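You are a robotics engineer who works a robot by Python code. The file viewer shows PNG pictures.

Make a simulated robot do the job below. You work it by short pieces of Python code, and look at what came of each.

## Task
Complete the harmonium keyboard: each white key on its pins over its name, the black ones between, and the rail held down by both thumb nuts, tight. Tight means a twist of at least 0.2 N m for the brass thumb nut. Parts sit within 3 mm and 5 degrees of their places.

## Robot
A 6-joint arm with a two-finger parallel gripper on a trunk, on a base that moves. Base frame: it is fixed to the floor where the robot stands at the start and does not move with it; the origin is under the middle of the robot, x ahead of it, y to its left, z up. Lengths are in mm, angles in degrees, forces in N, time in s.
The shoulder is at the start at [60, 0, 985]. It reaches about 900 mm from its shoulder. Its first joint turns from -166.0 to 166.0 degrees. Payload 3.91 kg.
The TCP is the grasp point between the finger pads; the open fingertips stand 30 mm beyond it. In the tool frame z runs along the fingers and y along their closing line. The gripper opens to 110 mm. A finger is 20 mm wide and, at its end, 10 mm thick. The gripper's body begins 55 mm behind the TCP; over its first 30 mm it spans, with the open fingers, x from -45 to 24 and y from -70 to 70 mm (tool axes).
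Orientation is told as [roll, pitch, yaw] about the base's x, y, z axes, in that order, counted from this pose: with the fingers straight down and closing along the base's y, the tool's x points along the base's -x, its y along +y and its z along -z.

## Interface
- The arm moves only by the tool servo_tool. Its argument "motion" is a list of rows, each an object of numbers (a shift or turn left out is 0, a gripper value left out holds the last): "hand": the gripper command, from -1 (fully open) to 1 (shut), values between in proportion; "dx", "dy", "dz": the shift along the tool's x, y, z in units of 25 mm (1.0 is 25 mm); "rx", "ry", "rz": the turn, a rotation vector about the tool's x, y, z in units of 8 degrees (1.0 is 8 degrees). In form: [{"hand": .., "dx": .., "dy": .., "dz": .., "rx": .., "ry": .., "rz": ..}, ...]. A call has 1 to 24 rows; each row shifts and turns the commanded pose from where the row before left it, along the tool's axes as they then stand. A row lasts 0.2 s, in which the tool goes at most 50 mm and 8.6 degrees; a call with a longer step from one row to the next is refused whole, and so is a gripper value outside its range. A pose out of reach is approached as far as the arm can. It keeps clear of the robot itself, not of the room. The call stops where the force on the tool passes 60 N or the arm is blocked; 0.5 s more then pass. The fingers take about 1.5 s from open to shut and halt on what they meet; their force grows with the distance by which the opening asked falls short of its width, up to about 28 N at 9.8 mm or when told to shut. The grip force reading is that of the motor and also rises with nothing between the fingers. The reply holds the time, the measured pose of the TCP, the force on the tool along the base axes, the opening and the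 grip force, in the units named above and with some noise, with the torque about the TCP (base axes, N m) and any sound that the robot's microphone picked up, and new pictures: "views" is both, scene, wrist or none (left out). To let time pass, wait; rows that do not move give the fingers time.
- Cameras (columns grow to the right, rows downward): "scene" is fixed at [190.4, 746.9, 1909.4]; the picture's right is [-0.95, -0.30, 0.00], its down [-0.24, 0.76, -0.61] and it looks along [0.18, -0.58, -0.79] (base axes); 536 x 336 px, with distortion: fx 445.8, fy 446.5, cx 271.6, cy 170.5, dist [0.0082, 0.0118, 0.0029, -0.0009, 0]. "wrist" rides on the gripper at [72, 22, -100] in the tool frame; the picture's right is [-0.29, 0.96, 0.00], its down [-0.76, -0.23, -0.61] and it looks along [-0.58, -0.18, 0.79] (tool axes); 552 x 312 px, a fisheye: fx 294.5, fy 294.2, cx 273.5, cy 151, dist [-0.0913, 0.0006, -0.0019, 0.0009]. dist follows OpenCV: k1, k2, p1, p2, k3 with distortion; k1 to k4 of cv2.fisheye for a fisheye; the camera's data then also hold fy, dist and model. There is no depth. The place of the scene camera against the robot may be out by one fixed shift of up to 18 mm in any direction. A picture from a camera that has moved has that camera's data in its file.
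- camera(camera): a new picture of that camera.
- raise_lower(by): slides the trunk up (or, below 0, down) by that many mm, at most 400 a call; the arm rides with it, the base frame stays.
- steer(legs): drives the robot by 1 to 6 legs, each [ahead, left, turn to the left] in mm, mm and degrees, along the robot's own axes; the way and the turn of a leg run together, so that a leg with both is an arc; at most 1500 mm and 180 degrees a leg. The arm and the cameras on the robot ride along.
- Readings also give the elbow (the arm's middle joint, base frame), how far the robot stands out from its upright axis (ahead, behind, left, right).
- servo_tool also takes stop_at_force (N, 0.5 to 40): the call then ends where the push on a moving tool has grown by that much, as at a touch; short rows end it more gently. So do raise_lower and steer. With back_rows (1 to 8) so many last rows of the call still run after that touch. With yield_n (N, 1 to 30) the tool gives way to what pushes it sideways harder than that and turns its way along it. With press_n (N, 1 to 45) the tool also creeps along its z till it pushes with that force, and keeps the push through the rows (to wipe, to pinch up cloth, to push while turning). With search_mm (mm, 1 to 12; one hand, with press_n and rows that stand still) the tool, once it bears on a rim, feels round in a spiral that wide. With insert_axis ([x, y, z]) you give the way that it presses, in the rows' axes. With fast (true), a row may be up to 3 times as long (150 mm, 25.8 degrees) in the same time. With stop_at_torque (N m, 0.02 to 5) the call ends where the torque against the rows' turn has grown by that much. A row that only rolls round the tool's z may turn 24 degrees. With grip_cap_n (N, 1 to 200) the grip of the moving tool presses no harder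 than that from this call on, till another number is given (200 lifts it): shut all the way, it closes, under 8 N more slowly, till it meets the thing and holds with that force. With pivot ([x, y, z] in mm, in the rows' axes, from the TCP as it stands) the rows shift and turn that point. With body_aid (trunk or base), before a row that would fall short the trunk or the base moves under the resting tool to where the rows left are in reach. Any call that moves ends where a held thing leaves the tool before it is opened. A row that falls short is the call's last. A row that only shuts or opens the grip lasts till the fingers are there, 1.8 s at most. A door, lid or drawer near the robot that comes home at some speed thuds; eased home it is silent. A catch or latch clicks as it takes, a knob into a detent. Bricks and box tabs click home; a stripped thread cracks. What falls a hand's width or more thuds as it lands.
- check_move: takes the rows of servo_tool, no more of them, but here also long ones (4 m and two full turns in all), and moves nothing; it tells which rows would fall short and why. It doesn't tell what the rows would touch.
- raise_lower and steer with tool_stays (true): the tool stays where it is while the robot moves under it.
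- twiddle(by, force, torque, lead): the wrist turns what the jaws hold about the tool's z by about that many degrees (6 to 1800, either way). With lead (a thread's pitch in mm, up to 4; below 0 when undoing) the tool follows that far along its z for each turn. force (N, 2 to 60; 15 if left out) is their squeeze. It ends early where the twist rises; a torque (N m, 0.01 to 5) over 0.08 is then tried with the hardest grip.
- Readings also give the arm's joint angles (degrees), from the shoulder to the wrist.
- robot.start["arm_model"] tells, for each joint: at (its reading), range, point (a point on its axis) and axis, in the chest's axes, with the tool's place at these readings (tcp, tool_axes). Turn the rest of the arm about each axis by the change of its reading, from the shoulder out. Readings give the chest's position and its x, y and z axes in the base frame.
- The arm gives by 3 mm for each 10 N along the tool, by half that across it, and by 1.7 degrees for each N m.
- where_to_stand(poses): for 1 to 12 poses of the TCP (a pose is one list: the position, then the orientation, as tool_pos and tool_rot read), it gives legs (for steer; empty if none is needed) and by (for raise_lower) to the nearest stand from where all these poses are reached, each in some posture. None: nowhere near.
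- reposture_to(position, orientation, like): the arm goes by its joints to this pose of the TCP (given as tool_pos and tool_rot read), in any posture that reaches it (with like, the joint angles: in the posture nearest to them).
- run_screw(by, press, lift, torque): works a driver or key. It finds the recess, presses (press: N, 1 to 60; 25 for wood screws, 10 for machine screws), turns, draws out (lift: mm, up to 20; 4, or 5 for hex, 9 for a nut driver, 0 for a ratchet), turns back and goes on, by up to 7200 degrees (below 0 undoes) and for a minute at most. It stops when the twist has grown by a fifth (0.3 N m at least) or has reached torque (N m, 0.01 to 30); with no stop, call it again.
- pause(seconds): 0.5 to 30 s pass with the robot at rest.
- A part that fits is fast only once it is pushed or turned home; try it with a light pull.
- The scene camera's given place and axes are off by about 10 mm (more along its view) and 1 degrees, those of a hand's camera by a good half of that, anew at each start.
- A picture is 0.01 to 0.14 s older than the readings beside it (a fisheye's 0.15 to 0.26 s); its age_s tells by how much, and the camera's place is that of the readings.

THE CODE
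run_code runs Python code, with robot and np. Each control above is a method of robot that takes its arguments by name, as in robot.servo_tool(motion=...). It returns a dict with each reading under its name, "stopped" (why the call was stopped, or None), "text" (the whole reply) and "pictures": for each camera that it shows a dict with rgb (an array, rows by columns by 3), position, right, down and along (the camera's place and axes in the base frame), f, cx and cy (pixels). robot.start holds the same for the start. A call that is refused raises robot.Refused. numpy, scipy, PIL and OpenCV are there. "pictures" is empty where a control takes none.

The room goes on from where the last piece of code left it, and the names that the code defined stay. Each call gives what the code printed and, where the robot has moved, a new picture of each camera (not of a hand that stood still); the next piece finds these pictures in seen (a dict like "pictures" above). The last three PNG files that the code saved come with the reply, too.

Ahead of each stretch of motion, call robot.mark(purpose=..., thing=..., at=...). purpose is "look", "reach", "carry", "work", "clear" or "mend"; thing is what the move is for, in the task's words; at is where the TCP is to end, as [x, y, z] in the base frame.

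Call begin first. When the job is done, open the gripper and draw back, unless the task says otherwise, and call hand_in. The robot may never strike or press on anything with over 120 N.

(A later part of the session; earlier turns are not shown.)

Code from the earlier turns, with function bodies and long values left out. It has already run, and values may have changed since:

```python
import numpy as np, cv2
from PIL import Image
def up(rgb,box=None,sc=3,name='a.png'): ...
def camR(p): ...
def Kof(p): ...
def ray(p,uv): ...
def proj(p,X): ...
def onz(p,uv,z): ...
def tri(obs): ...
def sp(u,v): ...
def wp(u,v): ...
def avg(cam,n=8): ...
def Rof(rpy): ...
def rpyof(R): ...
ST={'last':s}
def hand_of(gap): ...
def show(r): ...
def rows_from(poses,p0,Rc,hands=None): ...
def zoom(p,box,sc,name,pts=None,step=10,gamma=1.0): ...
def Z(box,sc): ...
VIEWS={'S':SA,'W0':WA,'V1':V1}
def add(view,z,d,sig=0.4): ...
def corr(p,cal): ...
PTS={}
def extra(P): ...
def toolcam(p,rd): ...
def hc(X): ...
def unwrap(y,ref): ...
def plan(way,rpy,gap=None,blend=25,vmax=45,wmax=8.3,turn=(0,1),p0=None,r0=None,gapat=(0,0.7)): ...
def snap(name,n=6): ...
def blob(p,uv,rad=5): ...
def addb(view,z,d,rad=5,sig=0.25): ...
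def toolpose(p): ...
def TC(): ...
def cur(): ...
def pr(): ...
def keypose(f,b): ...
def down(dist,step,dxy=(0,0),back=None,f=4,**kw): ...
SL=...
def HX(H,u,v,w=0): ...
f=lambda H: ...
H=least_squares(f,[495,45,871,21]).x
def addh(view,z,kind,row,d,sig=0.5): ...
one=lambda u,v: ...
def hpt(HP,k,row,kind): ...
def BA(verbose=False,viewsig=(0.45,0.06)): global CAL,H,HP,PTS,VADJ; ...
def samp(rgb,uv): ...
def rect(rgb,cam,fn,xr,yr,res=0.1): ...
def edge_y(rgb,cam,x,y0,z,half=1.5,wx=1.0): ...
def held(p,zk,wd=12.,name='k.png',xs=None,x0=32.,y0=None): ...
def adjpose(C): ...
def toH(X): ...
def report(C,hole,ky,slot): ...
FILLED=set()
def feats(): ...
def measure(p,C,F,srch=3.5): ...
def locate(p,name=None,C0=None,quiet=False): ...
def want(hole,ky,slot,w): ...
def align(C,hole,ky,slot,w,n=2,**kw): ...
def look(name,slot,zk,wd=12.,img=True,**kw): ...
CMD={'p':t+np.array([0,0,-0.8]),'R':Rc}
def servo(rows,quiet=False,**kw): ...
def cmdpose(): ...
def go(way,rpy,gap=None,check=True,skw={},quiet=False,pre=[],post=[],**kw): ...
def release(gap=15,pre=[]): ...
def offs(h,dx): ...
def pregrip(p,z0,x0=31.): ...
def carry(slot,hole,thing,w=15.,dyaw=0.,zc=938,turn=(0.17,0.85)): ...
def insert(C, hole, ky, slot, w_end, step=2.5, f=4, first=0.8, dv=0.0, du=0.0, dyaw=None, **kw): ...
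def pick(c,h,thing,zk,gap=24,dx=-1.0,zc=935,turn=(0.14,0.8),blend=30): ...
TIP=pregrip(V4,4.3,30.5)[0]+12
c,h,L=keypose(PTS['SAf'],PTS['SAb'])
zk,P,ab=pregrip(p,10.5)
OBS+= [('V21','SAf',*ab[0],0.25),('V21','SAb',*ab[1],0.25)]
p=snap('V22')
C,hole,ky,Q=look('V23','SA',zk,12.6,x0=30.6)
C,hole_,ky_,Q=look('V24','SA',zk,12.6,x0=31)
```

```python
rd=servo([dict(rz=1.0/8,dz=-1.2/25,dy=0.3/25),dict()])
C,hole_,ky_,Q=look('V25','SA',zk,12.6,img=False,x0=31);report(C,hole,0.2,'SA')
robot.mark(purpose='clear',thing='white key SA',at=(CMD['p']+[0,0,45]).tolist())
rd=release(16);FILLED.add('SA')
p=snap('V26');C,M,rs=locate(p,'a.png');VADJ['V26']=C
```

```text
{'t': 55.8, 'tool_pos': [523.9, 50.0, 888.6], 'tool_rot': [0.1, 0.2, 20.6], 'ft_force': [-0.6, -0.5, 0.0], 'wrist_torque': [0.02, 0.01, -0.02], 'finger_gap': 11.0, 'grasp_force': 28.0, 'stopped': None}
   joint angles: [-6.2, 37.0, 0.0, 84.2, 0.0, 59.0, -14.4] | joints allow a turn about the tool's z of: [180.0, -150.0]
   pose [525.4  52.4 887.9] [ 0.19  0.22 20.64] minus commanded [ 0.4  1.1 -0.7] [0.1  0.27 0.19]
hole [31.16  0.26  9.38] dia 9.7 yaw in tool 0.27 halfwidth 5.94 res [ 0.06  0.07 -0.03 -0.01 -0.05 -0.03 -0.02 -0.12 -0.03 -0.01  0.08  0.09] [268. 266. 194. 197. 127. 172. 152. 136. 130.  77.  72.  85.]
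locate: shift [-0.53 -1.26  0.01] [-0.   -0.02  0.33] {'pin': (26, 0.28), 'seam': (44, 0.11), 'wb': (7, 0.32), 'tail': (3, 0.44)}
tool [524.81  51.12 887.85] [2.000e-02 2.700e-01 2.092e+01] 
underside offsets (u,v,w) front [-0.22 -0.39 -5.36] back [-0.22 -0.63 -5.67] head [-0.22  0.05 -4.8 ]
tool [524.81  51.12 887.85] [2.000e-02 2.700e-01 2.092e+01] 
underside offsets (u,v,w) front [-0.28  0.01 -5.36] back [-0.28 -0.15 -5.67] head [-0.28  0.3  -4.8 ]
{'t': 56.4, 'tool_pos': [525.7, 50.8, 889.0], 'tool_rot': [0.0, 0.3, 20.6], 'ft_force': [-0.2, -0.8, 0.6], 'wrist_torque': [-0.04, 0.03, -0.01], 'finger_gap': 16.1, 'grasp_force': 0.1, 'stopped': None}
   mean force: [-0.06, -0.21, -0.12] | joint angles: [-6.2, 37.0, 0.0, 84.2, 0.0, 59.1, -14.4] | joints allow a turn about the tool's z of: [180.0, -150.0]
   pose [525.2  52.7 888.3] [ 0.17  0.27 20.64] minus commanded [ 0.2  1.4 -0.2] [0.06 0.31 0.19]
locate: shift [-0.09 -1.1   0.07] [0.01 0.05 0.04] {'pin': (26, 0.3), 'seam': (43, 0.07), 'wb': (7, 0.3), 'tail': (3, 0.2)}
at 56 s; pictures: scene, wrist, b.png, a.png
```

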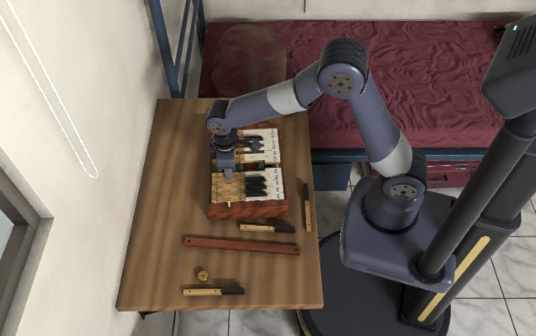

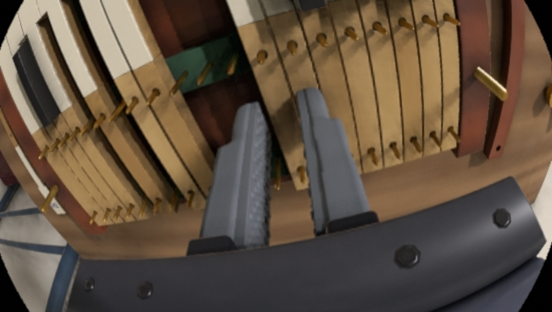

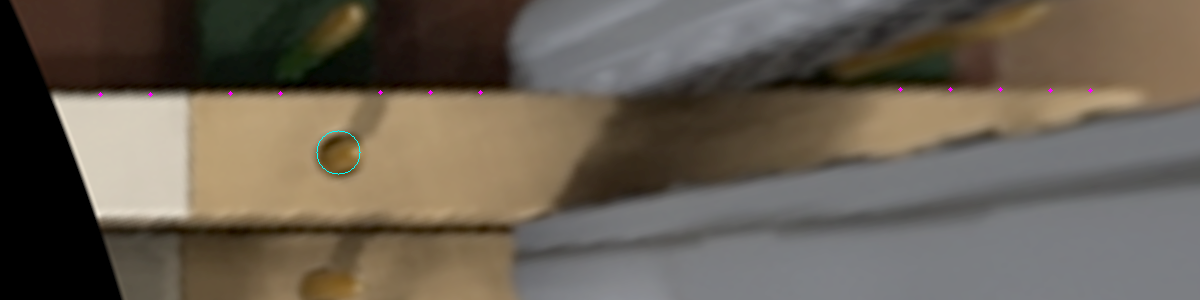

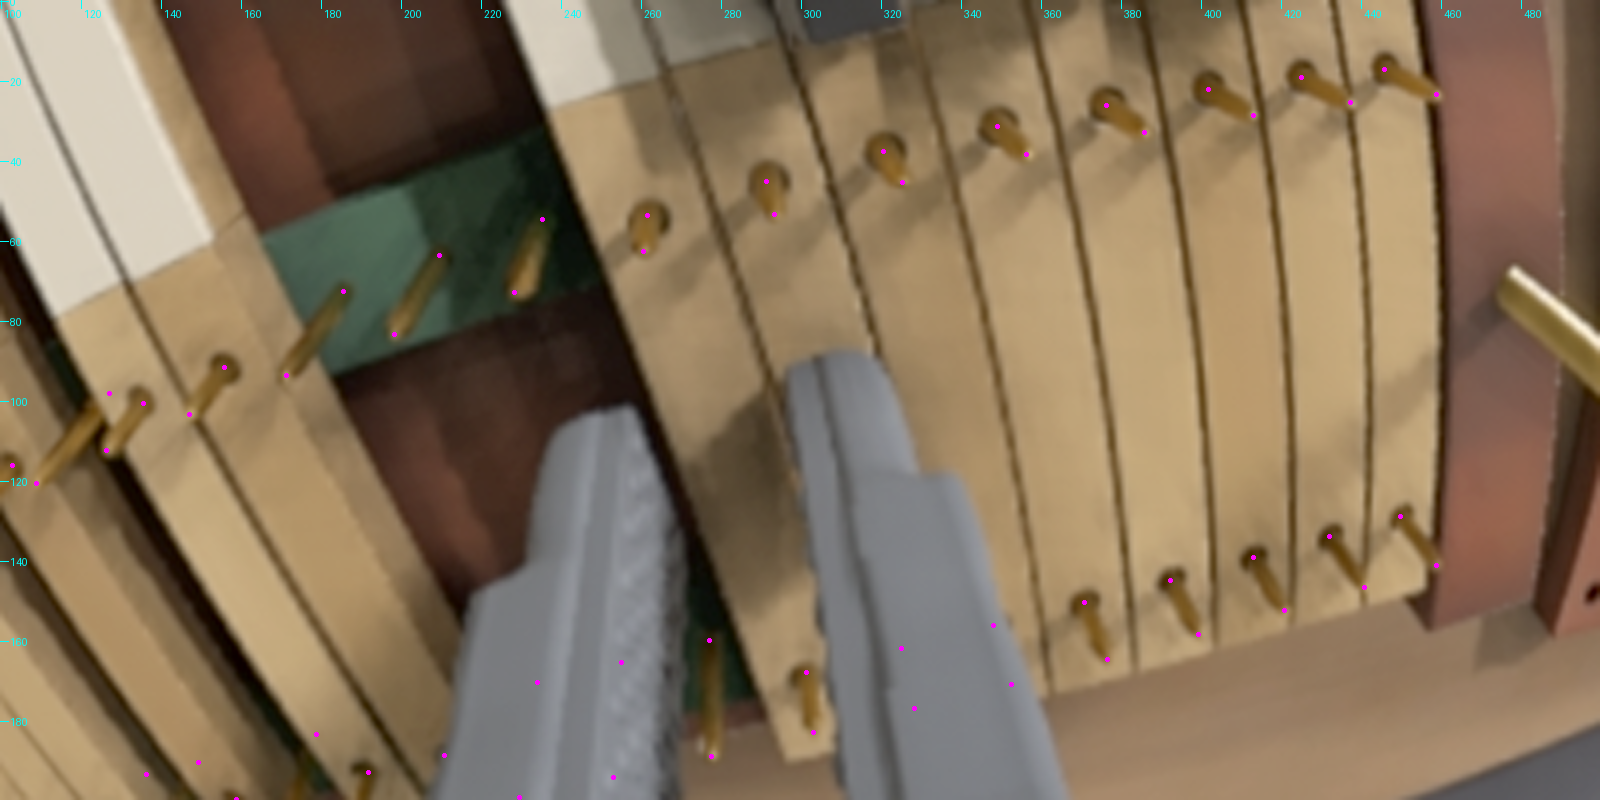

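```python
c,h,L=keypose(PTS['REb'],PTS['REf']);print(c,h,L,toH(c))
rd=pick(c,h,'white key RE',6.2,gap=24,dx=-0.5)
p=snap('V27');zk,P,ab=pregrip(p,6);up(p['rgb'],None,2,'a.png');print(TIP-zk)
```

```text
[ 545.47007036 -246.61710308  825.54642657] 16.7306043065339 64.9930431154175 [[ -55.64893016 -292.80738286  -46.43599875]]
{'t': 59.5, 'tool_pos': [546.6, -248.3, 832.9], 'tool_rot': [0.1, 0.2, 17.1], 'ft_force': [0.5, -0.2, 0.5], 'wrist_torque': [0.0, -0.02, -0.02], 'finger_gap': 24.0, 'grasp_force': 0.1, 'stopped': None}
   joint angles: [27.1, 52.2, 0.0, 67.8, 0.0, 60.2, -44.1] | joints allow a turn about the tool's z of: [210.0, -120.0]
   pose [ 545.3 -248.   832.3] [ 0.16  0.23 17.  ] minus commanded [ 0.3 -1.3  0.5] [0.09 0.27 0.27]
pregrip [[32.01, 1.75, 7.29], [-32.98, 1.55, 7.29]] dia 10.5 6.1
8.786335081537956
at 60 s; pictures: scene, wrist, a.png
```

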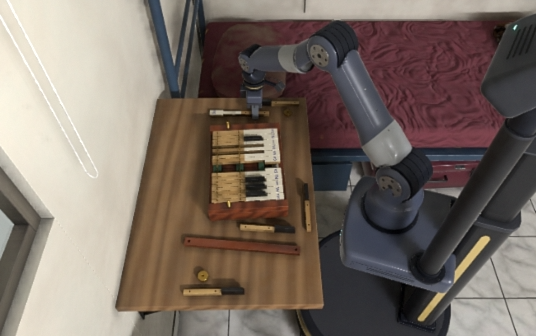

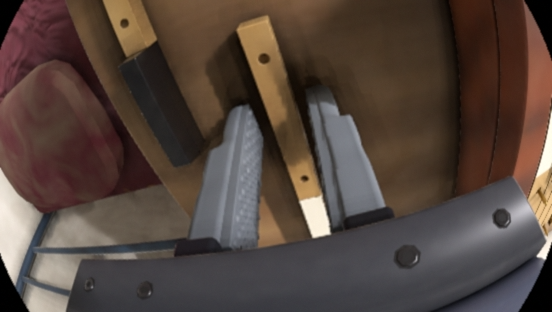

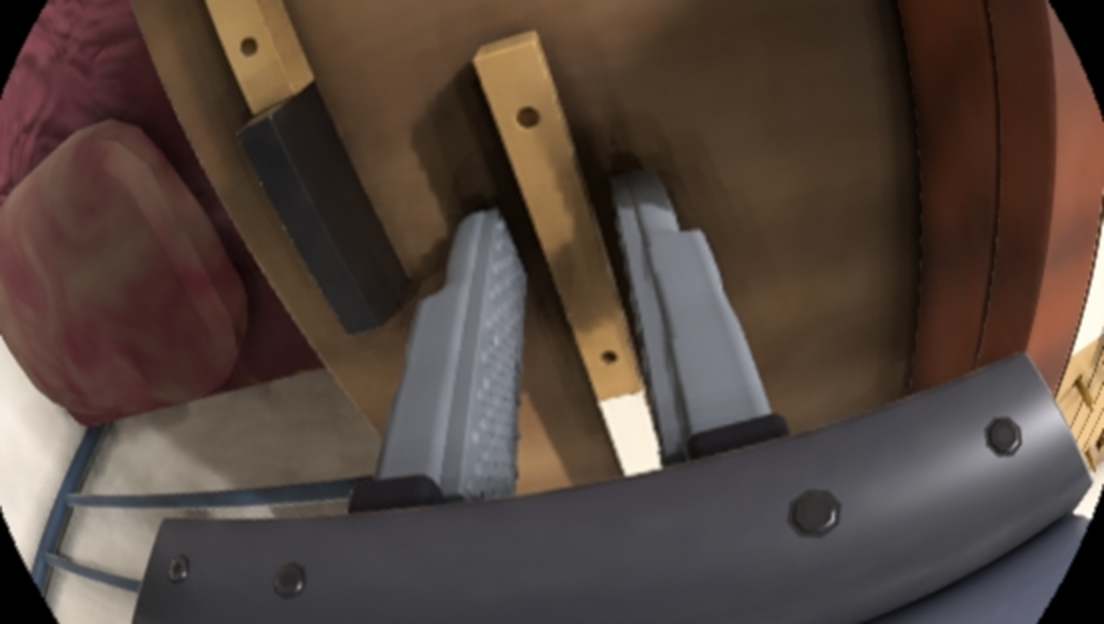

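```python
OBS+= [('V27','REb',*ab[0],0.25),('V27','REf',*ab[1],0.25)]
addb('V27',Z((0,0),2),{'B1f':(249,46,7)})
REV=[False]
def want(hole,ky,slot,w):
    R=Rof([0,0,H[3]+ky-180*REV[0]]);return HX(H,65*REV[0],SL[slot],w)-R@(hole+[0,0,12]),R
def report(C,hole,ky,slot):
    t,R=adjpose(C);d=np.array([np.cos(np.radians(ky)),np.sin(np.radians(ky)),0])
    f=hole-65*d if REV[0] else hole;d=-d if REV[0] else d
    P=np.array([f,f-65*d,f+120*d])+[0,0,12];Q=toH(t+P@R.T)-[[0,SL[slot],0],[65,SL[slot],0],[-120,SL[slot],0]]
    print('tool',t.round(2),rpyof(R).round(2),'\nunderside offsets (u,v,w) front',Q[0].round(2),'back',Q[1].round(2),'head',Q[2].round(2));return t,R,Q
def carry(slot,hole,thing,w=15.,dyaw=0.,zc=938,turn=(0.17,0.85)):
    p0=CMD['p'].copy();t2,R2=want(hole,dyaw,slot,w)
    robot.mark(purpose='carry',thing=thing,at=(t2-[0,0,w+12]).tolist())
    return go([np.r_[p0[:2],zc],np.r_[t2[:2],zc],t2+[0,0,4]],[0,0,H[3]+dyaw-180*REV[0]],turn=turn,blend=28,post=[dict(dz=4/25)])
rd=servo([dict(hand=1.0,dy=1.2/25)]);ST['gap']=0
XR=[44,40,37,27,22,17,-25,-30,-35,-40,-44]
p=snap('V28');hole,ky=held(p,zk,12.6,name='c.png',x0=32,xs=XR)
REV[0]=True
rd=carry('RE',hole+[0.3,0.3,0],'white key RE',dyaw=-0.1,turn=(0.2,0.9))
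C,hole,ky,Q=look('V29','RE',zk,12.6,x0=32,xs=XR)
```

```text
B1f [124.1   22.71] 8.5
{'t': 60.1, 'tool_pos': [546.2, -247.8, 833.2], 'tool_rot': [0.2, 0.3, 17.1], 'ft_force': [-0.2, -0.7, -0.7], 'wrist_torque': [-0.02, 0.01, -0.01], 'finger_gap': 11.1, 'grasp_force': 28.0, 'stopped': None}
   joint angles: [27.0, 52.1, 0.0, 67.9, -0.1, 60.2, -44.1] | joints allow a turn about the tool's z of: [210.0, -120.0]
   pose [ 544.8 -247.5  832.6] [ 0.17  0.27 17.02] minus commanded [ 0.2 -1.9  0.9] [0.09 0.31 0.28]
hole [32.01  0.7   7.29] dia 10.7 yaw in tool 0.39 halfwidth 6.51 res [ 0.02 -0.01  0.   -0.02  0.01 -0.    0.04 -0.09  0.02 -0.01  0.04] [208. 195. 199. 178. 167. 165. 129. 137. 140. 129. 126.]
{'t': 66.0, 'tool_pos': [534.6, 27.2, 907.5], 'tool_rot': [0.0, -0.1, -158.9], 'ft_force': [0.6, -0.1, -0.2], 'wrist_torque': [-0.01, 0.0, 0.03], 'finger_gap': 11.0, 'grasp_force': 28.1, 'stopped': None}
   joint angles: [-3.2, 36.4, 0.0, 81.4, 0.1, 62.2, 162.1] | joints allow a turn about the tool's z of: [10.0, -330.0]
   pose [535.7  28.  908.1] [ 3.0000e-02 -2.0000e-02 -1.5881e+02] minus commanded [ 0.6 -0.6  1.8] [-0.03  0.01  0.43]
hole [31.76 -0.04  7.29] dia 10.5 yaw in tool 0.41 halfwidth 6.12 res [ 0.02  0.02  0.04 -0.   -0.04 -0.07  0.09 -0.05  0.05 -0.09  0.05] [225. 223. 214. 205. 202. 149. 145. 172. 161. 158. 159.]
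locate: shift [-1.32 -0.89  0.72] [-0.04  0.02 -0.06] {'pin': (26, 0.15), 'seam': (48, 0.08), 'wb': (9, 0.24)}
tool [534.45  27.19 908.78] [ 6.0000e-02  2.0000e-02 -1.5887e+02] 
underside offsets (u,v,w) front [-1.7  0.3 17.5] back [-1.7   0.16 17.52] head [-1.7   0.58 17.46]
at 66 s; pictures: scene, wrist, c.png, b.png, a.png
```

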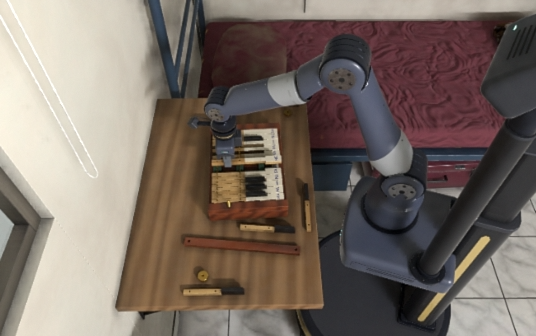

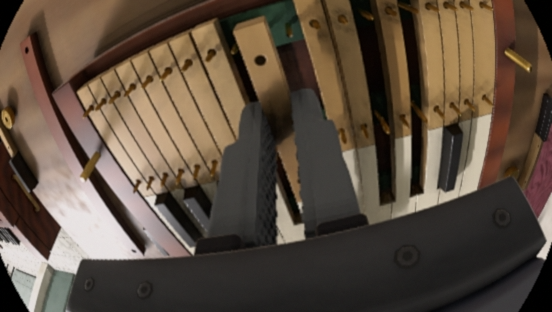

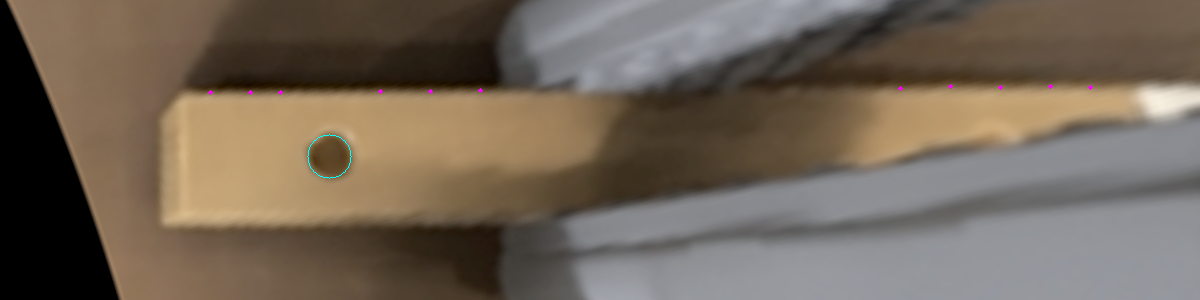

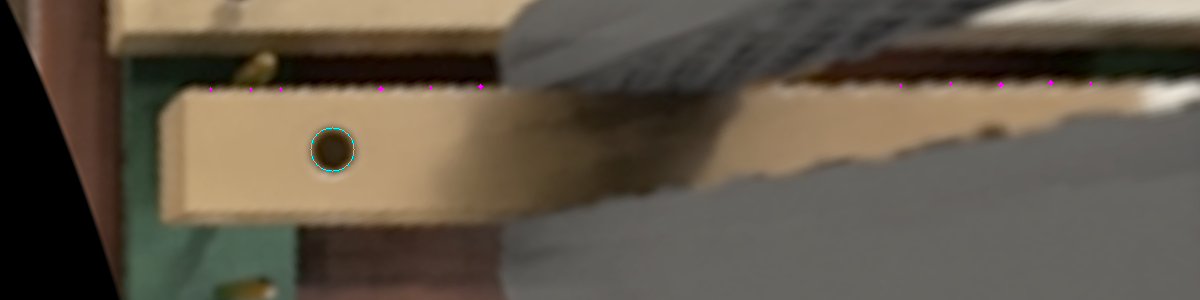

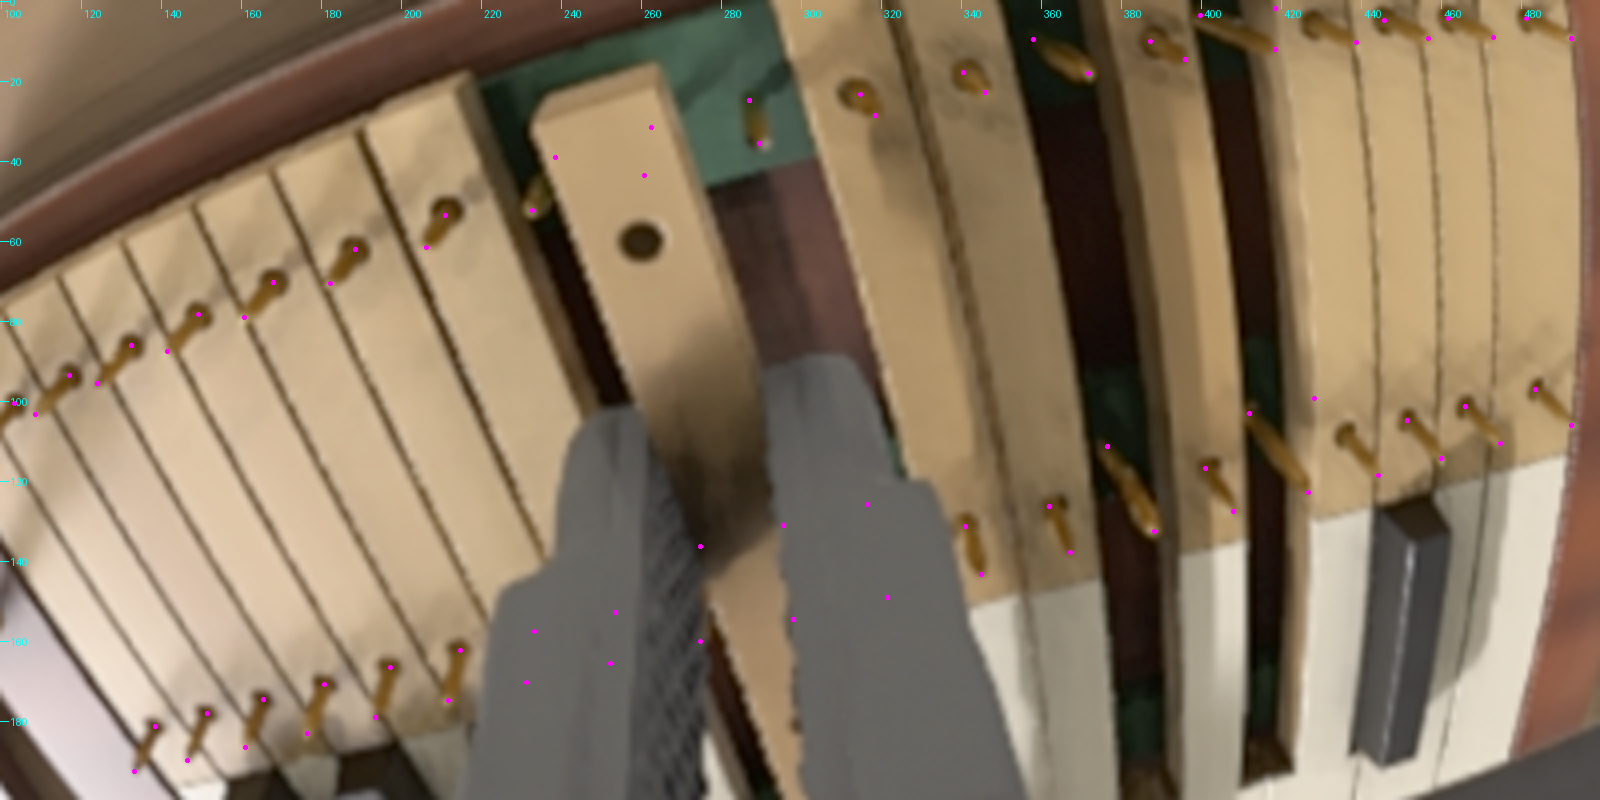

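```python
rd=insert(C,hole,ky,'RE',-11.6,dv=-0.15,step=2.5,f=2.5)
C,hole_,ky_,Q=look('V30','RE',zk,12.6,x0=32,xs=XR);report(C,hole,ky,'RE');
```

```text
{'t': 69.3, 'tool_pos': [535.8, 28.5, 879.6], 'tool_rot': [0.0, -0.1, -158.9], 'ft_force': [1.5, -0.3, -1.1], 'wrist_torque': [0.01, -0.08, 0.0], 'finger_gap': 11.0, 'grasp_force': 28.3, 'stopped': "stopped in row 13: the force on the tool changed by as much as was asked; the commanded pose now lies on the row's line, as far along as the tool got"}
   joint angles: [-3.2, 39.0, 0.0, 82.8, 0.1, 58.1, 162.1] | joints allow a turn about the tool's z of: [10.0, -330.0] | stopped in row 13: the force on the tool changed by as much as was asked; the commanded pose now lies on the row's line, as far along as the tool got
   pose [536.6  27.7 878.7] [-4.0000e-02  1.5000e-01 -1.5891e+02] minus commanded [-0.3 -1.2  0. ] [ 0.09 -0.12  0.33]
hole [ 3.156e+01 -1.000e-02  7.290e+00] dia 11.9 yaw in tool 0.3 halfwidth 6.16 res [ 0.01 -0.02  0.06  0.01 -0.03 -0.07 -0.02  0.13 -0.01 -0.02 -0.04] [219. 206. 146. 200. 196. 141. 147. 116. 139. 143. 142.]
locate: shift [-1.78  0.32 -0.61] [-0.06 -0.04 -0.  ] {'pin': (26, 0.16), 'seam': (48, 0.09), 'wb': (9, 0.21), 'tail': (4, 0.29)}
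tool [534.96  27.92 878.05] [   0.      0.2  -158.89] 
underside offsets (u,v,w) front [ -1.11   0.69 -13.34] back [ -1.11   0.64 -13.12] head [ -1.11   0.79 -13.75]
tool [534.96  27.92 878.05] [   0.      0.2  -158.89] 
underside offsets (u,v,w) front [ -0.9    0.83 -13.34] back [ -0.9    0.67 -13.12] head [ -0.9    1.14 -13.75]
at 69 s; pictures: scene, wrist, b.png, a.png
```

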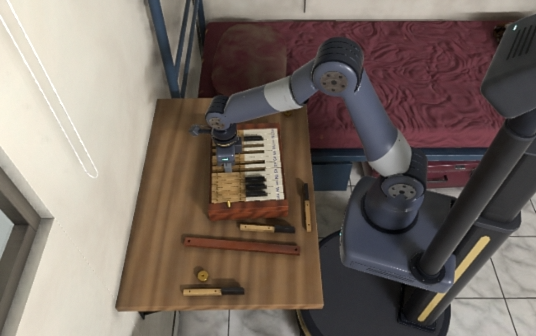

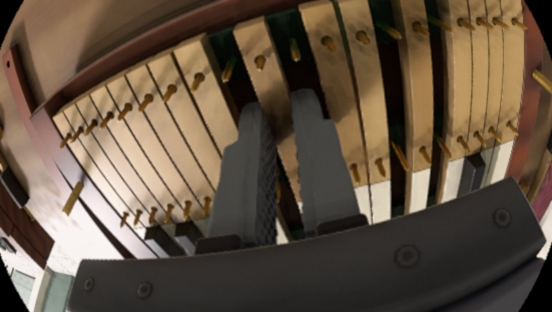

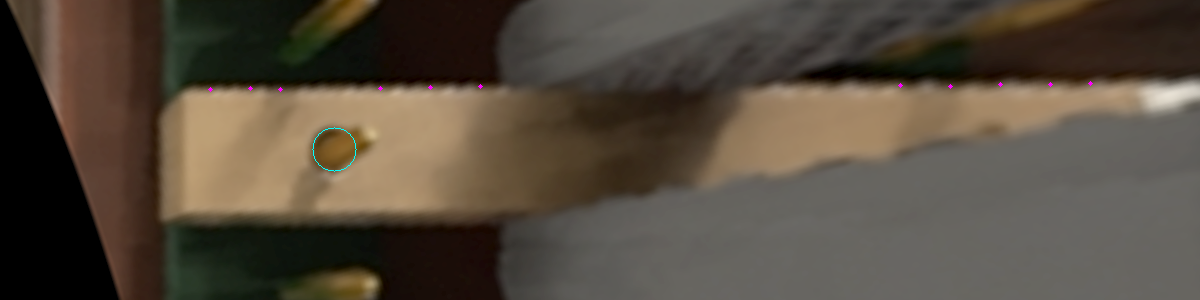

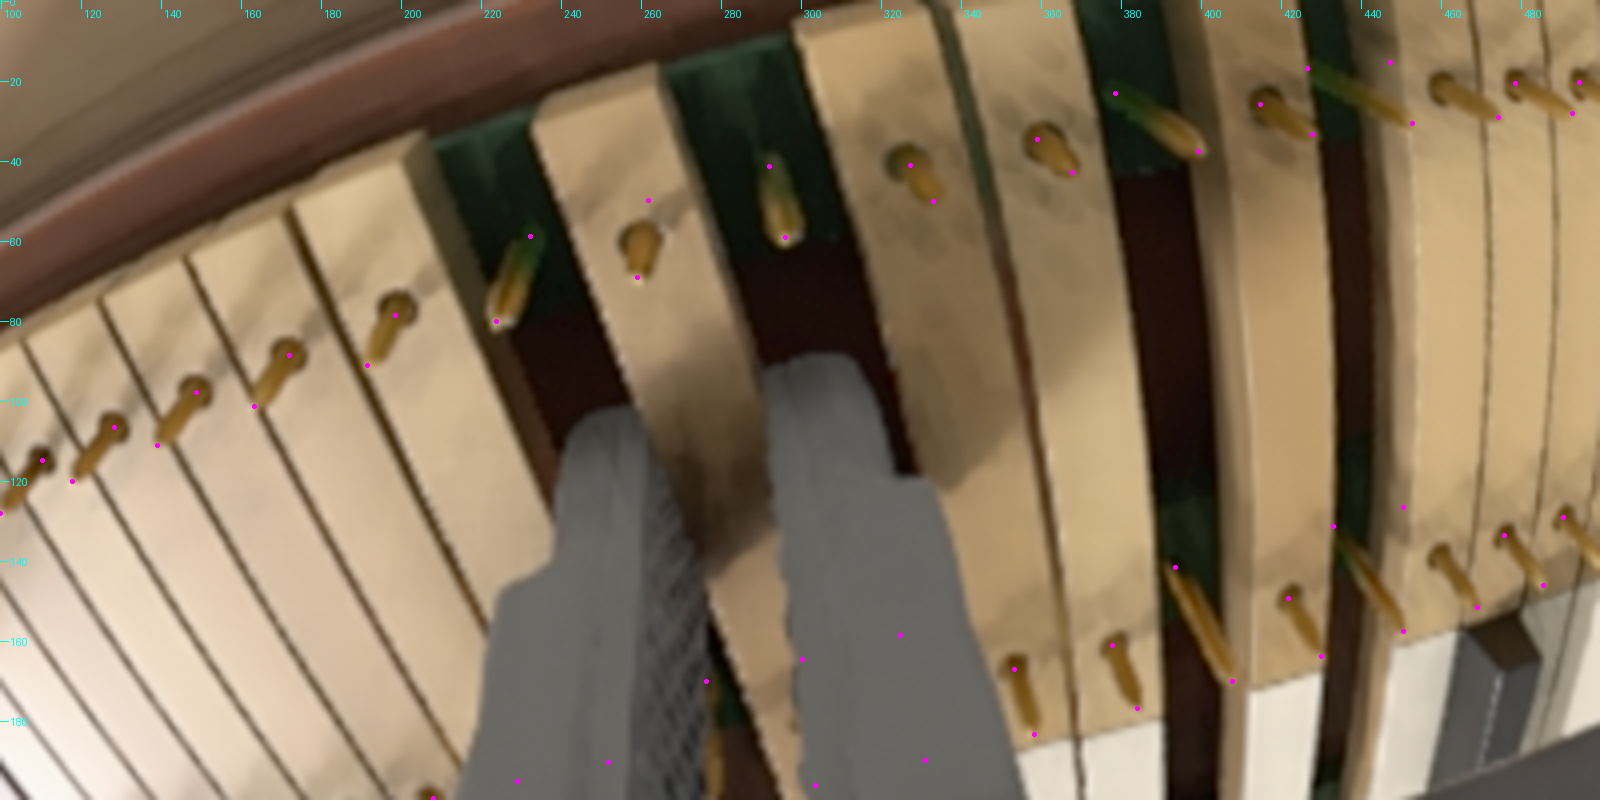

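```python
robot.mark(purpose='clear',thing='white key RE',at=(CMD['p']+[0,0,50]).tolist())
rd=release(15.5);FILLED.add('RE')
c,h,L=keypose(PTS['B1f'],PTS['B1b']);print(c,h,L,toH(c))
rd=pick(c+[0,1.0,0],h,'black key',10.2,gap=22,dx=-0.5)
p=snap('V31');zk,P,ab=pregrip(p,10);up(p['rgb'],None,2,'a.png');print(TIP-zk)
```

```text
{'t': 70.0, 'tool_pos': [536.5, 26.1, 877.8], 'tool_rot': [0.0, -0.1, -158.9], 'ft_force': [-0.4, 0.4, 0.1], 'wrist_torque': [-0.01, 0.01, 0.02], 'finger_gap': 15.2, 'grasp_force': 0.0, 'stopped': None}
   mean force: [0.16, 0.09, -0.1] | joint angles: [-3.2, 39.2, 0.0, 82.6, 0.0, 58.2, 162.0] | joints allow a turn about the tool's z of: [10.0, -330.0]
   pose [537.2  28.7 876.8] [ 4.0000e-02 -7.0000e-02 -1.5894e+02] minus commanded [ 0.3 -0.2 -2. ] [-0.06  0.05  0.3 ]
[ 462.04865147 -322.99172535  825.5373697 ] -163.13257609970694 65.00202958567878 [[-160.795242   -334.47834593  -46.44505562]]
{'t': 73.3, 'tool_pos': [463.2, -324.2, 834.3], 'tool_rot': [0.2, 0.0, -163.1], 'ft_force': [0.1, -0.9, 0.4], 'wrist_torque': [-0.03, 0.0, -0.01], 'finger_gap': 22.2, 'grasp_force': 0.2, 'stopped': None}
   joint angles: [38.8, 48.2, 0.0, 75.1, 0.0, 56.6, 124.3] | joints allow a turn about the tool's z of: [40.0, -290.0]
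   pose [ 462.6 -323.   834.8] [ 1.8000e-01 -6.0000e-02 -1.6316e+02] minus commanded [ 0.1 -1.2 -0.9] [-0.19 -0.   -0.03]
pregrip [[34.1, -1.05, 9.52], [-30.9, -1.33, 9.52]] dia 10.5 6.6
6.5578948303120725
at 73 s; pictures: scene, wrist, a.png
```

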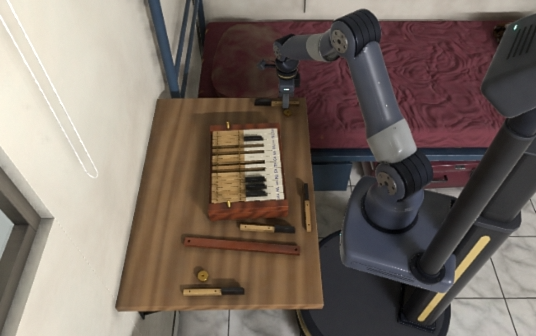

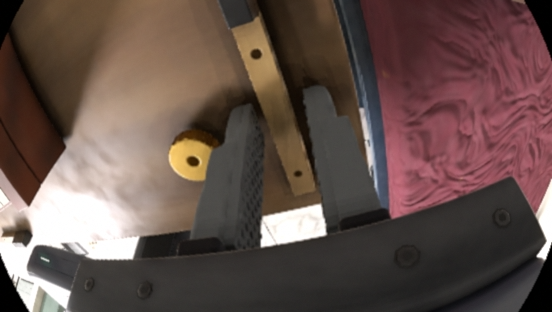

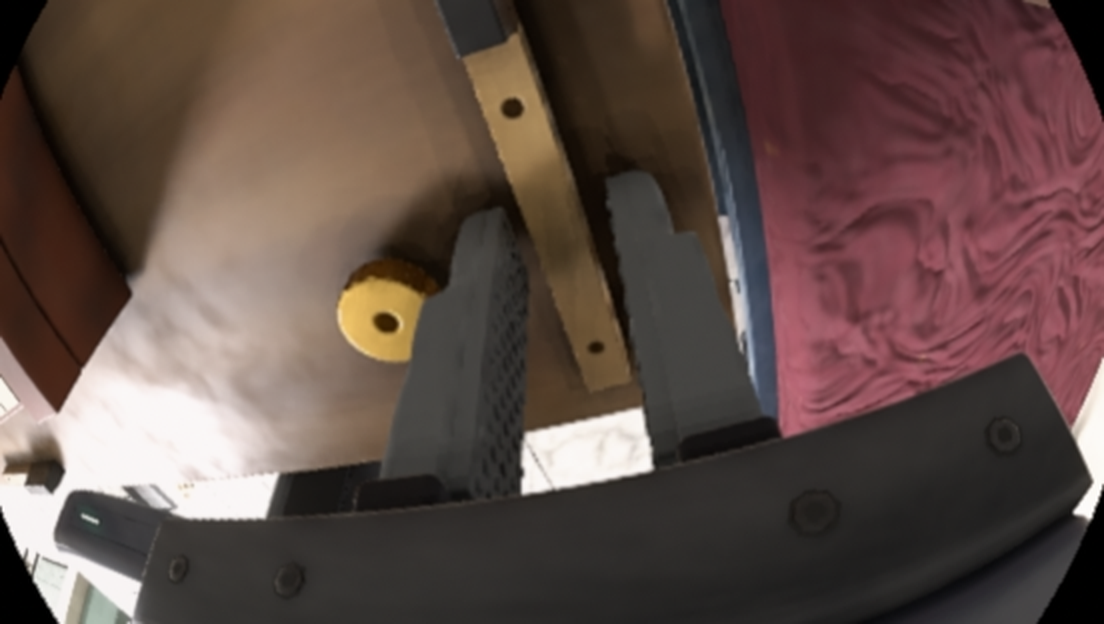

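```python
OBS+= [('V31','B1f',*ab[0],0.25),('V31','B1b',*ab[1],0.25)]
addb('V31',Z((0,0),2),{'N1':(386,321,8)})
rd=servo([dict(hand=1.0,dy=-1.2/25)]);ST['gap']=0
p=snap('V32');hole,ky=held(p,zk,12.,name='c.png',x0=34,xs=[45,42,39,28,22,17,-25,-30,-35,-40,-43])
```

```text
N1 [192.47 161.  ] 11.0
{'t': 74.1, 'tool_pos': [462.1, -322.8, 835.2], 'tool_rot': [0.1, 0.0, -163.1], 'ft_force': [-0.4, 0.2, 0.5], 'wrist_torque': [-0.02, -0.01, -0.04], 'finger_gap': 10.3, 'grasp_force': 28.1, 'stopped': None}
   joint angles: [38.8, 48.1, 0.0, 75.3, 0.0, 56.5, 124.4] | joints allow a turn about the tool's z of: [40.0, -290.0]
   pose [ 463.5 -321.8  834.1] [ 1.0000e-01 -2.0000e-02 -1.6315e+02] minus commanded [ 1.4 -1.1 -1.7] [-0.1  -0.01 -0.02]
hole [32.71 -0.08  9.52] dia 10.5 yaw in tool 0.34 halfwidth 5.77 res [-0.02 -0.03  0.04  0.04 -0.03 -0.01  0.08 -0.07  0.07 -0.07  0.01] [ 94.  95. 109. 116. 107. 146.  71.  74.  48.  41.  42.]
at 74 s; pictures: scene, wrist, c.png
```

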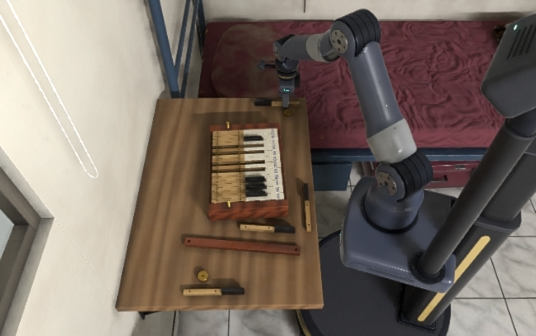

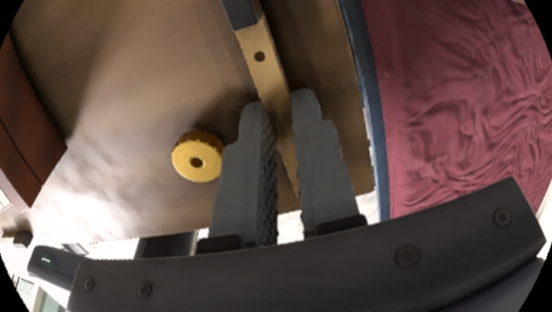

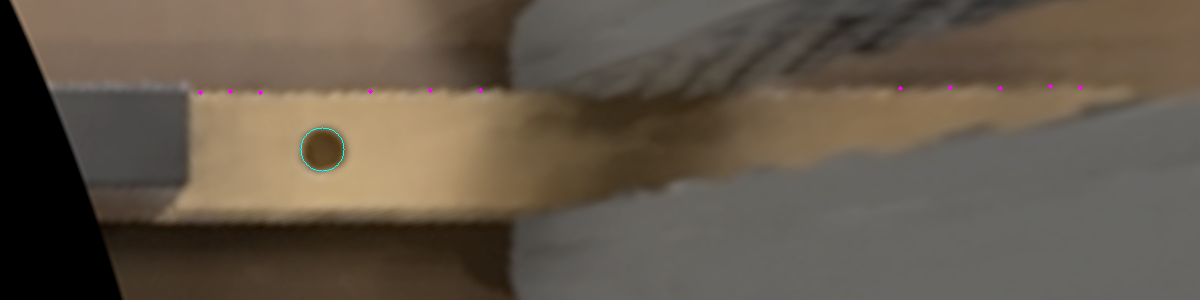

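```python
REV[0]=False
XB=[45,42,39,28,22,17,-25,-30,-35,-40,-43]
rd=carry('G#',hole+[0.2,0.3,0],'black key',dyaw=0.35,turn=(0.2,0.9))
C,hole,ky,Q=look('V33','G#',zk,12.,x0=33,xs=XB,img=False)
def slotview(p,C,v0,v1,name,ur=(-45,85),res=0.1):
    im,_,_=rect(p['rgb'],C,lambda x,y:HX(H,x,y,0),ur,(v1,v0),res);im=(255*(im/255.)**0.7).astype(np.uint8)
    for k in SL:
        wd=13.2 if k in('SA','C#','RE','D#','GA') else 22 if k=='SAr' else 88/7
        for e in(-.5,.5):
            y=int(round((v1-(SL[k]+e*wd))/res))
            for x in range(0,im.shape[1],100): cv2.line(im,(x,y),(x+12,y),(0,255,255),1)
        for u in(0,65): cv2.circle(im,(int((u-ur[0])/res),int((v1-SL[k])/res)),2,(255,0,255),-1)
    Image.fromarray(im).save(name)
slotview(VIEWS['V30'],VADJ['V30'],-135,-45,'c.png')
slotview(VIEWS['V33'],C,-145,-55,'a.png')
```

```text
{'t': 80.2, 'tool_pos': [563.7, -44.3, 909.4], 'tool_rot': [-0.1, 0.1, 21.5], 'ft_force': [-0.3, -0.5, -1.0], 'wrist_torque': [0.0, -0.03, 0.0], 'finger_gap': 10.3, 'grasp_force': 27.6, 'stopped': None}
   joint angles: [5.0, 40.2, 0.0, 74.5, -0.1, 65.3, -26.5] | joints allow a turn about the tool's z of: [200.0, -140.0]
   pose [564.7 -43.1 910.1] [-6.0000e-02  1.1000e-01 -3.3856e+02] minus commanded [1.6 1.2 1.6] [-0.1   0.08  0.23]
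hole [32.9   0.4   9.52] dia 10.3 yaw in tool 0.3 halfwidth 5.79 res [-0.2  -0.07 -0.9   0.22  0.18 -0.49 -0.12 -0.09 -0.03  0.12  1.28] [81. 67. 50. 20. 24. 15. 61. 54. 33. 27. 57.]
locate: shift [-0.14 -0.72 -0.09] [-0.01 -0.01  0.23] {'pin': (26, 0.14), 'seam': (42, 0.06), 'wb': (6, 0.16), 'tail': (3, 0.13)}
tool [564.55 -43.85 909.97] [-0.18  0.16 21.63] 
underside offsets (u,v,w) front [ 1.4  -0.23 16.56] back [ 1.4   0.31 16.38] head [ 1.41 -1.23 16.9 ]
at 80 s; pictures: scene, wrist, b.png, c.png, a.png
```

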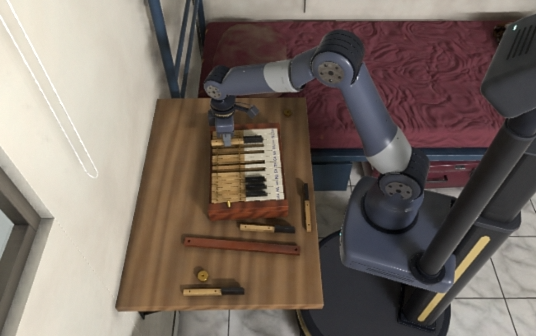

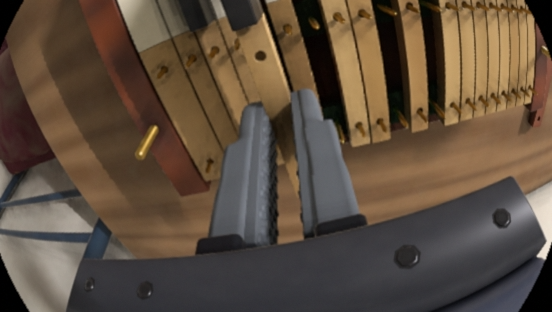

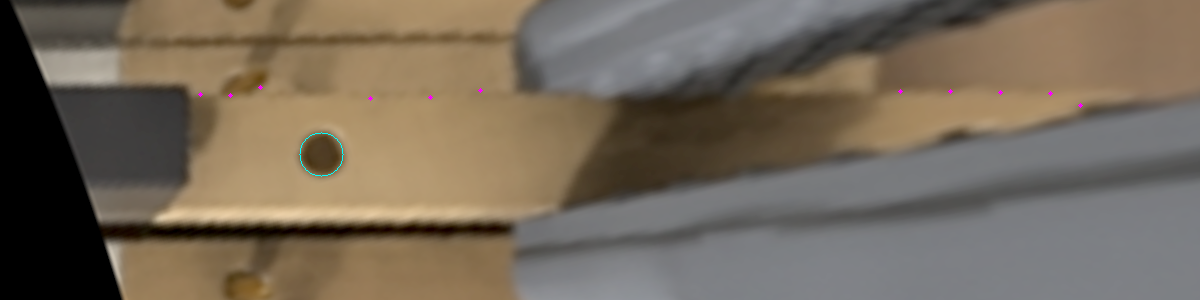

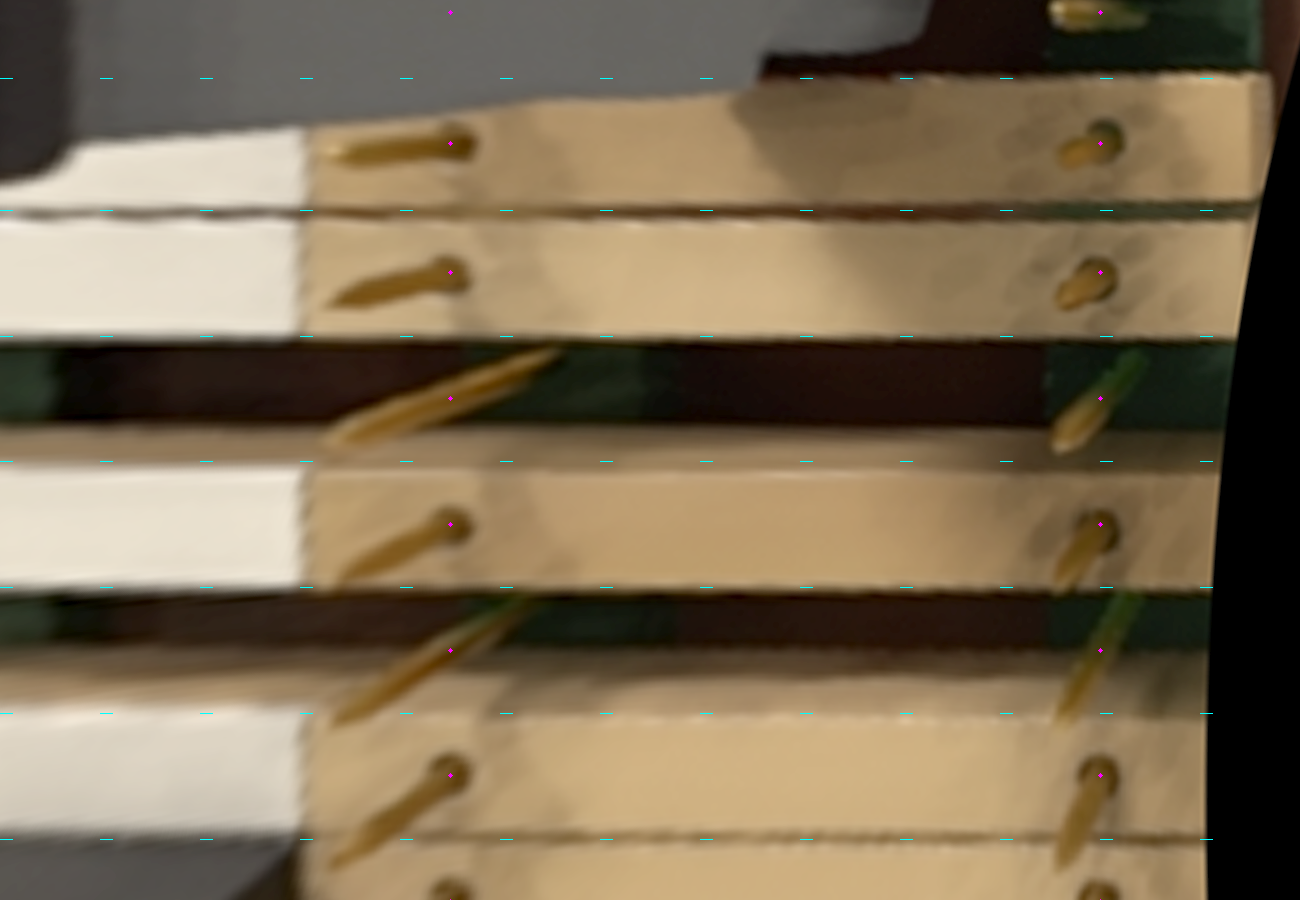

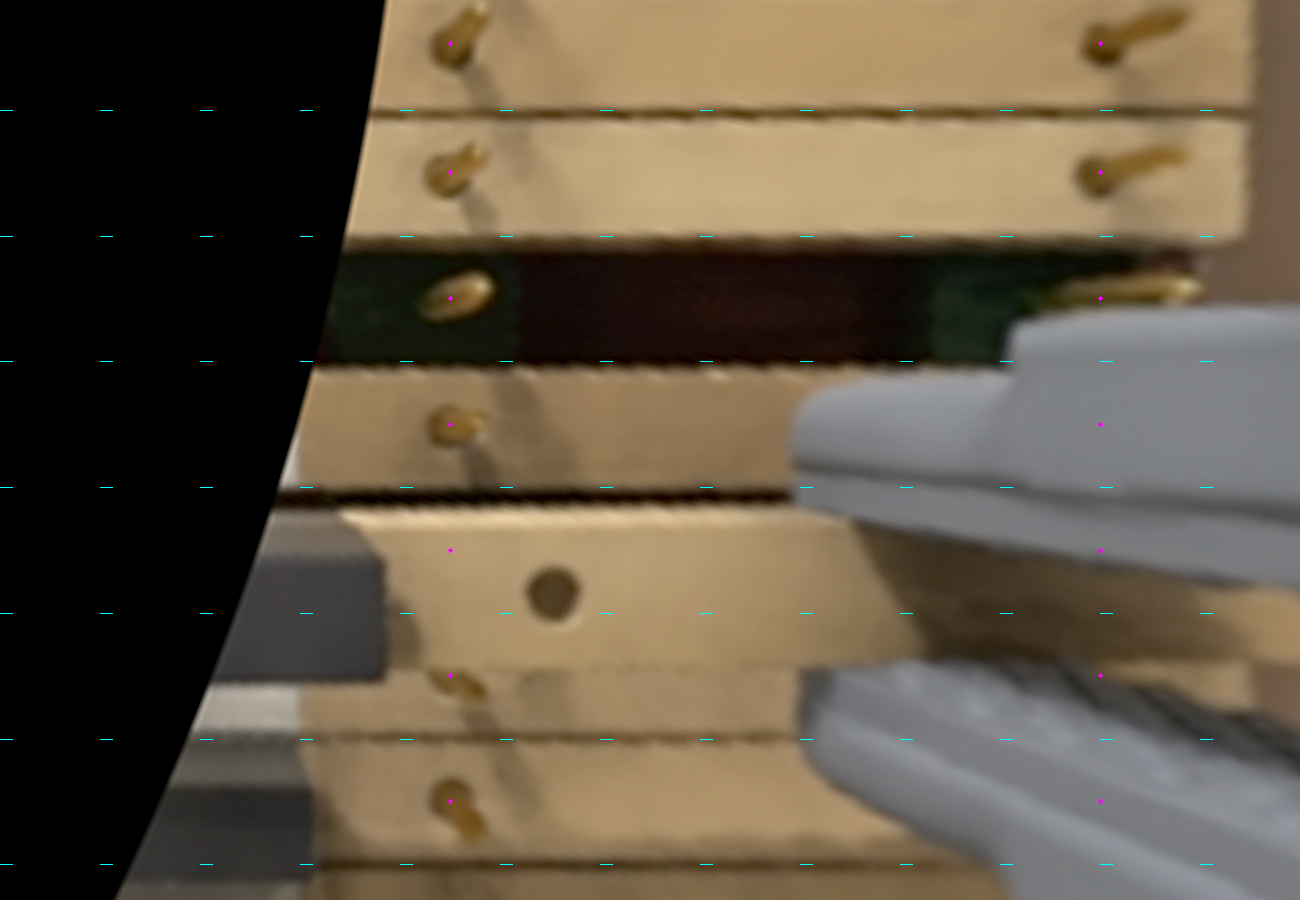

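```python
rd=insert(C,hole,0.32,'G#',3.0,dv=-0.25,step=3.5,f=3,dyaw=-0.8)
C,hole_,ky_,Q=look('V34','G#',zk,12.,x0=33,xs=XB,img=False);report(C,hole,0.32,'G#')
slotview(VIEWS['V34'],C,-145,-75,'a.png')
```

```text
{'t': 81.6, 'tool_pos': [562.3, -46.8, 896.2], 'tool_rot': [0.0, 0.2, 20.8], 'ft_force': [-0.4, 2.0, 1.5], 'wrist_torque': [0.08, -0.04, 0.04], 'finger_gap': 10.3, 'grasp_force': 28.4, 'stopped': None}
   joint angles: [5.3, 41.3, 0.0, 75.5, 0.0, 63.4, -26.1] | joints allow a turn about the tool's z of: [190.0, -140.0]
   pose [561.6 -44.6 893. ] [ 0.1   0.17 20.85] minus commanded [-0.4  0.5 -2. ] [0.04 0.19 0.44]
hole [32.87  0.39  9.52] dia 10.2 yaw in tool 0.17 halfwidth 6.06 res [-0.    0.02  0.03  0.01 -0.04 -0.02 -0.03 -0.06 -0.01  0.1   1.43] [ 62. 123. 157. 149. 140. 124. 103.  85.  68.  48.  51.]
locate: shift [ 1.57 -0.34  2.32] [0.02 0.03 0.08] {'pin': (27, 0.12), 'seam': (40, 0.07), 'wb': (7, 0.26), 'tail': (4, 0.13)}
tool [563.18 -44.98 895.39] [ 0.03  0.17 20.9 ] 
underside offsets (u,v,w) front [-0.24 -0.31  1.99] back [-0.24 -0.46  1.79] head [-0.24 -0.04  2.34]
tool [563.18 -44.98 895.39] [ 0.03  0.17 20.9 ] 
underside offsets (u,v,w) front [-0.27 -0.3   1.99] back [-0.27 -0.61  1.79] head [-0.27  0.28  2.34]
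at 82 s; pictures: scene, wrist, b.png, a.png
```

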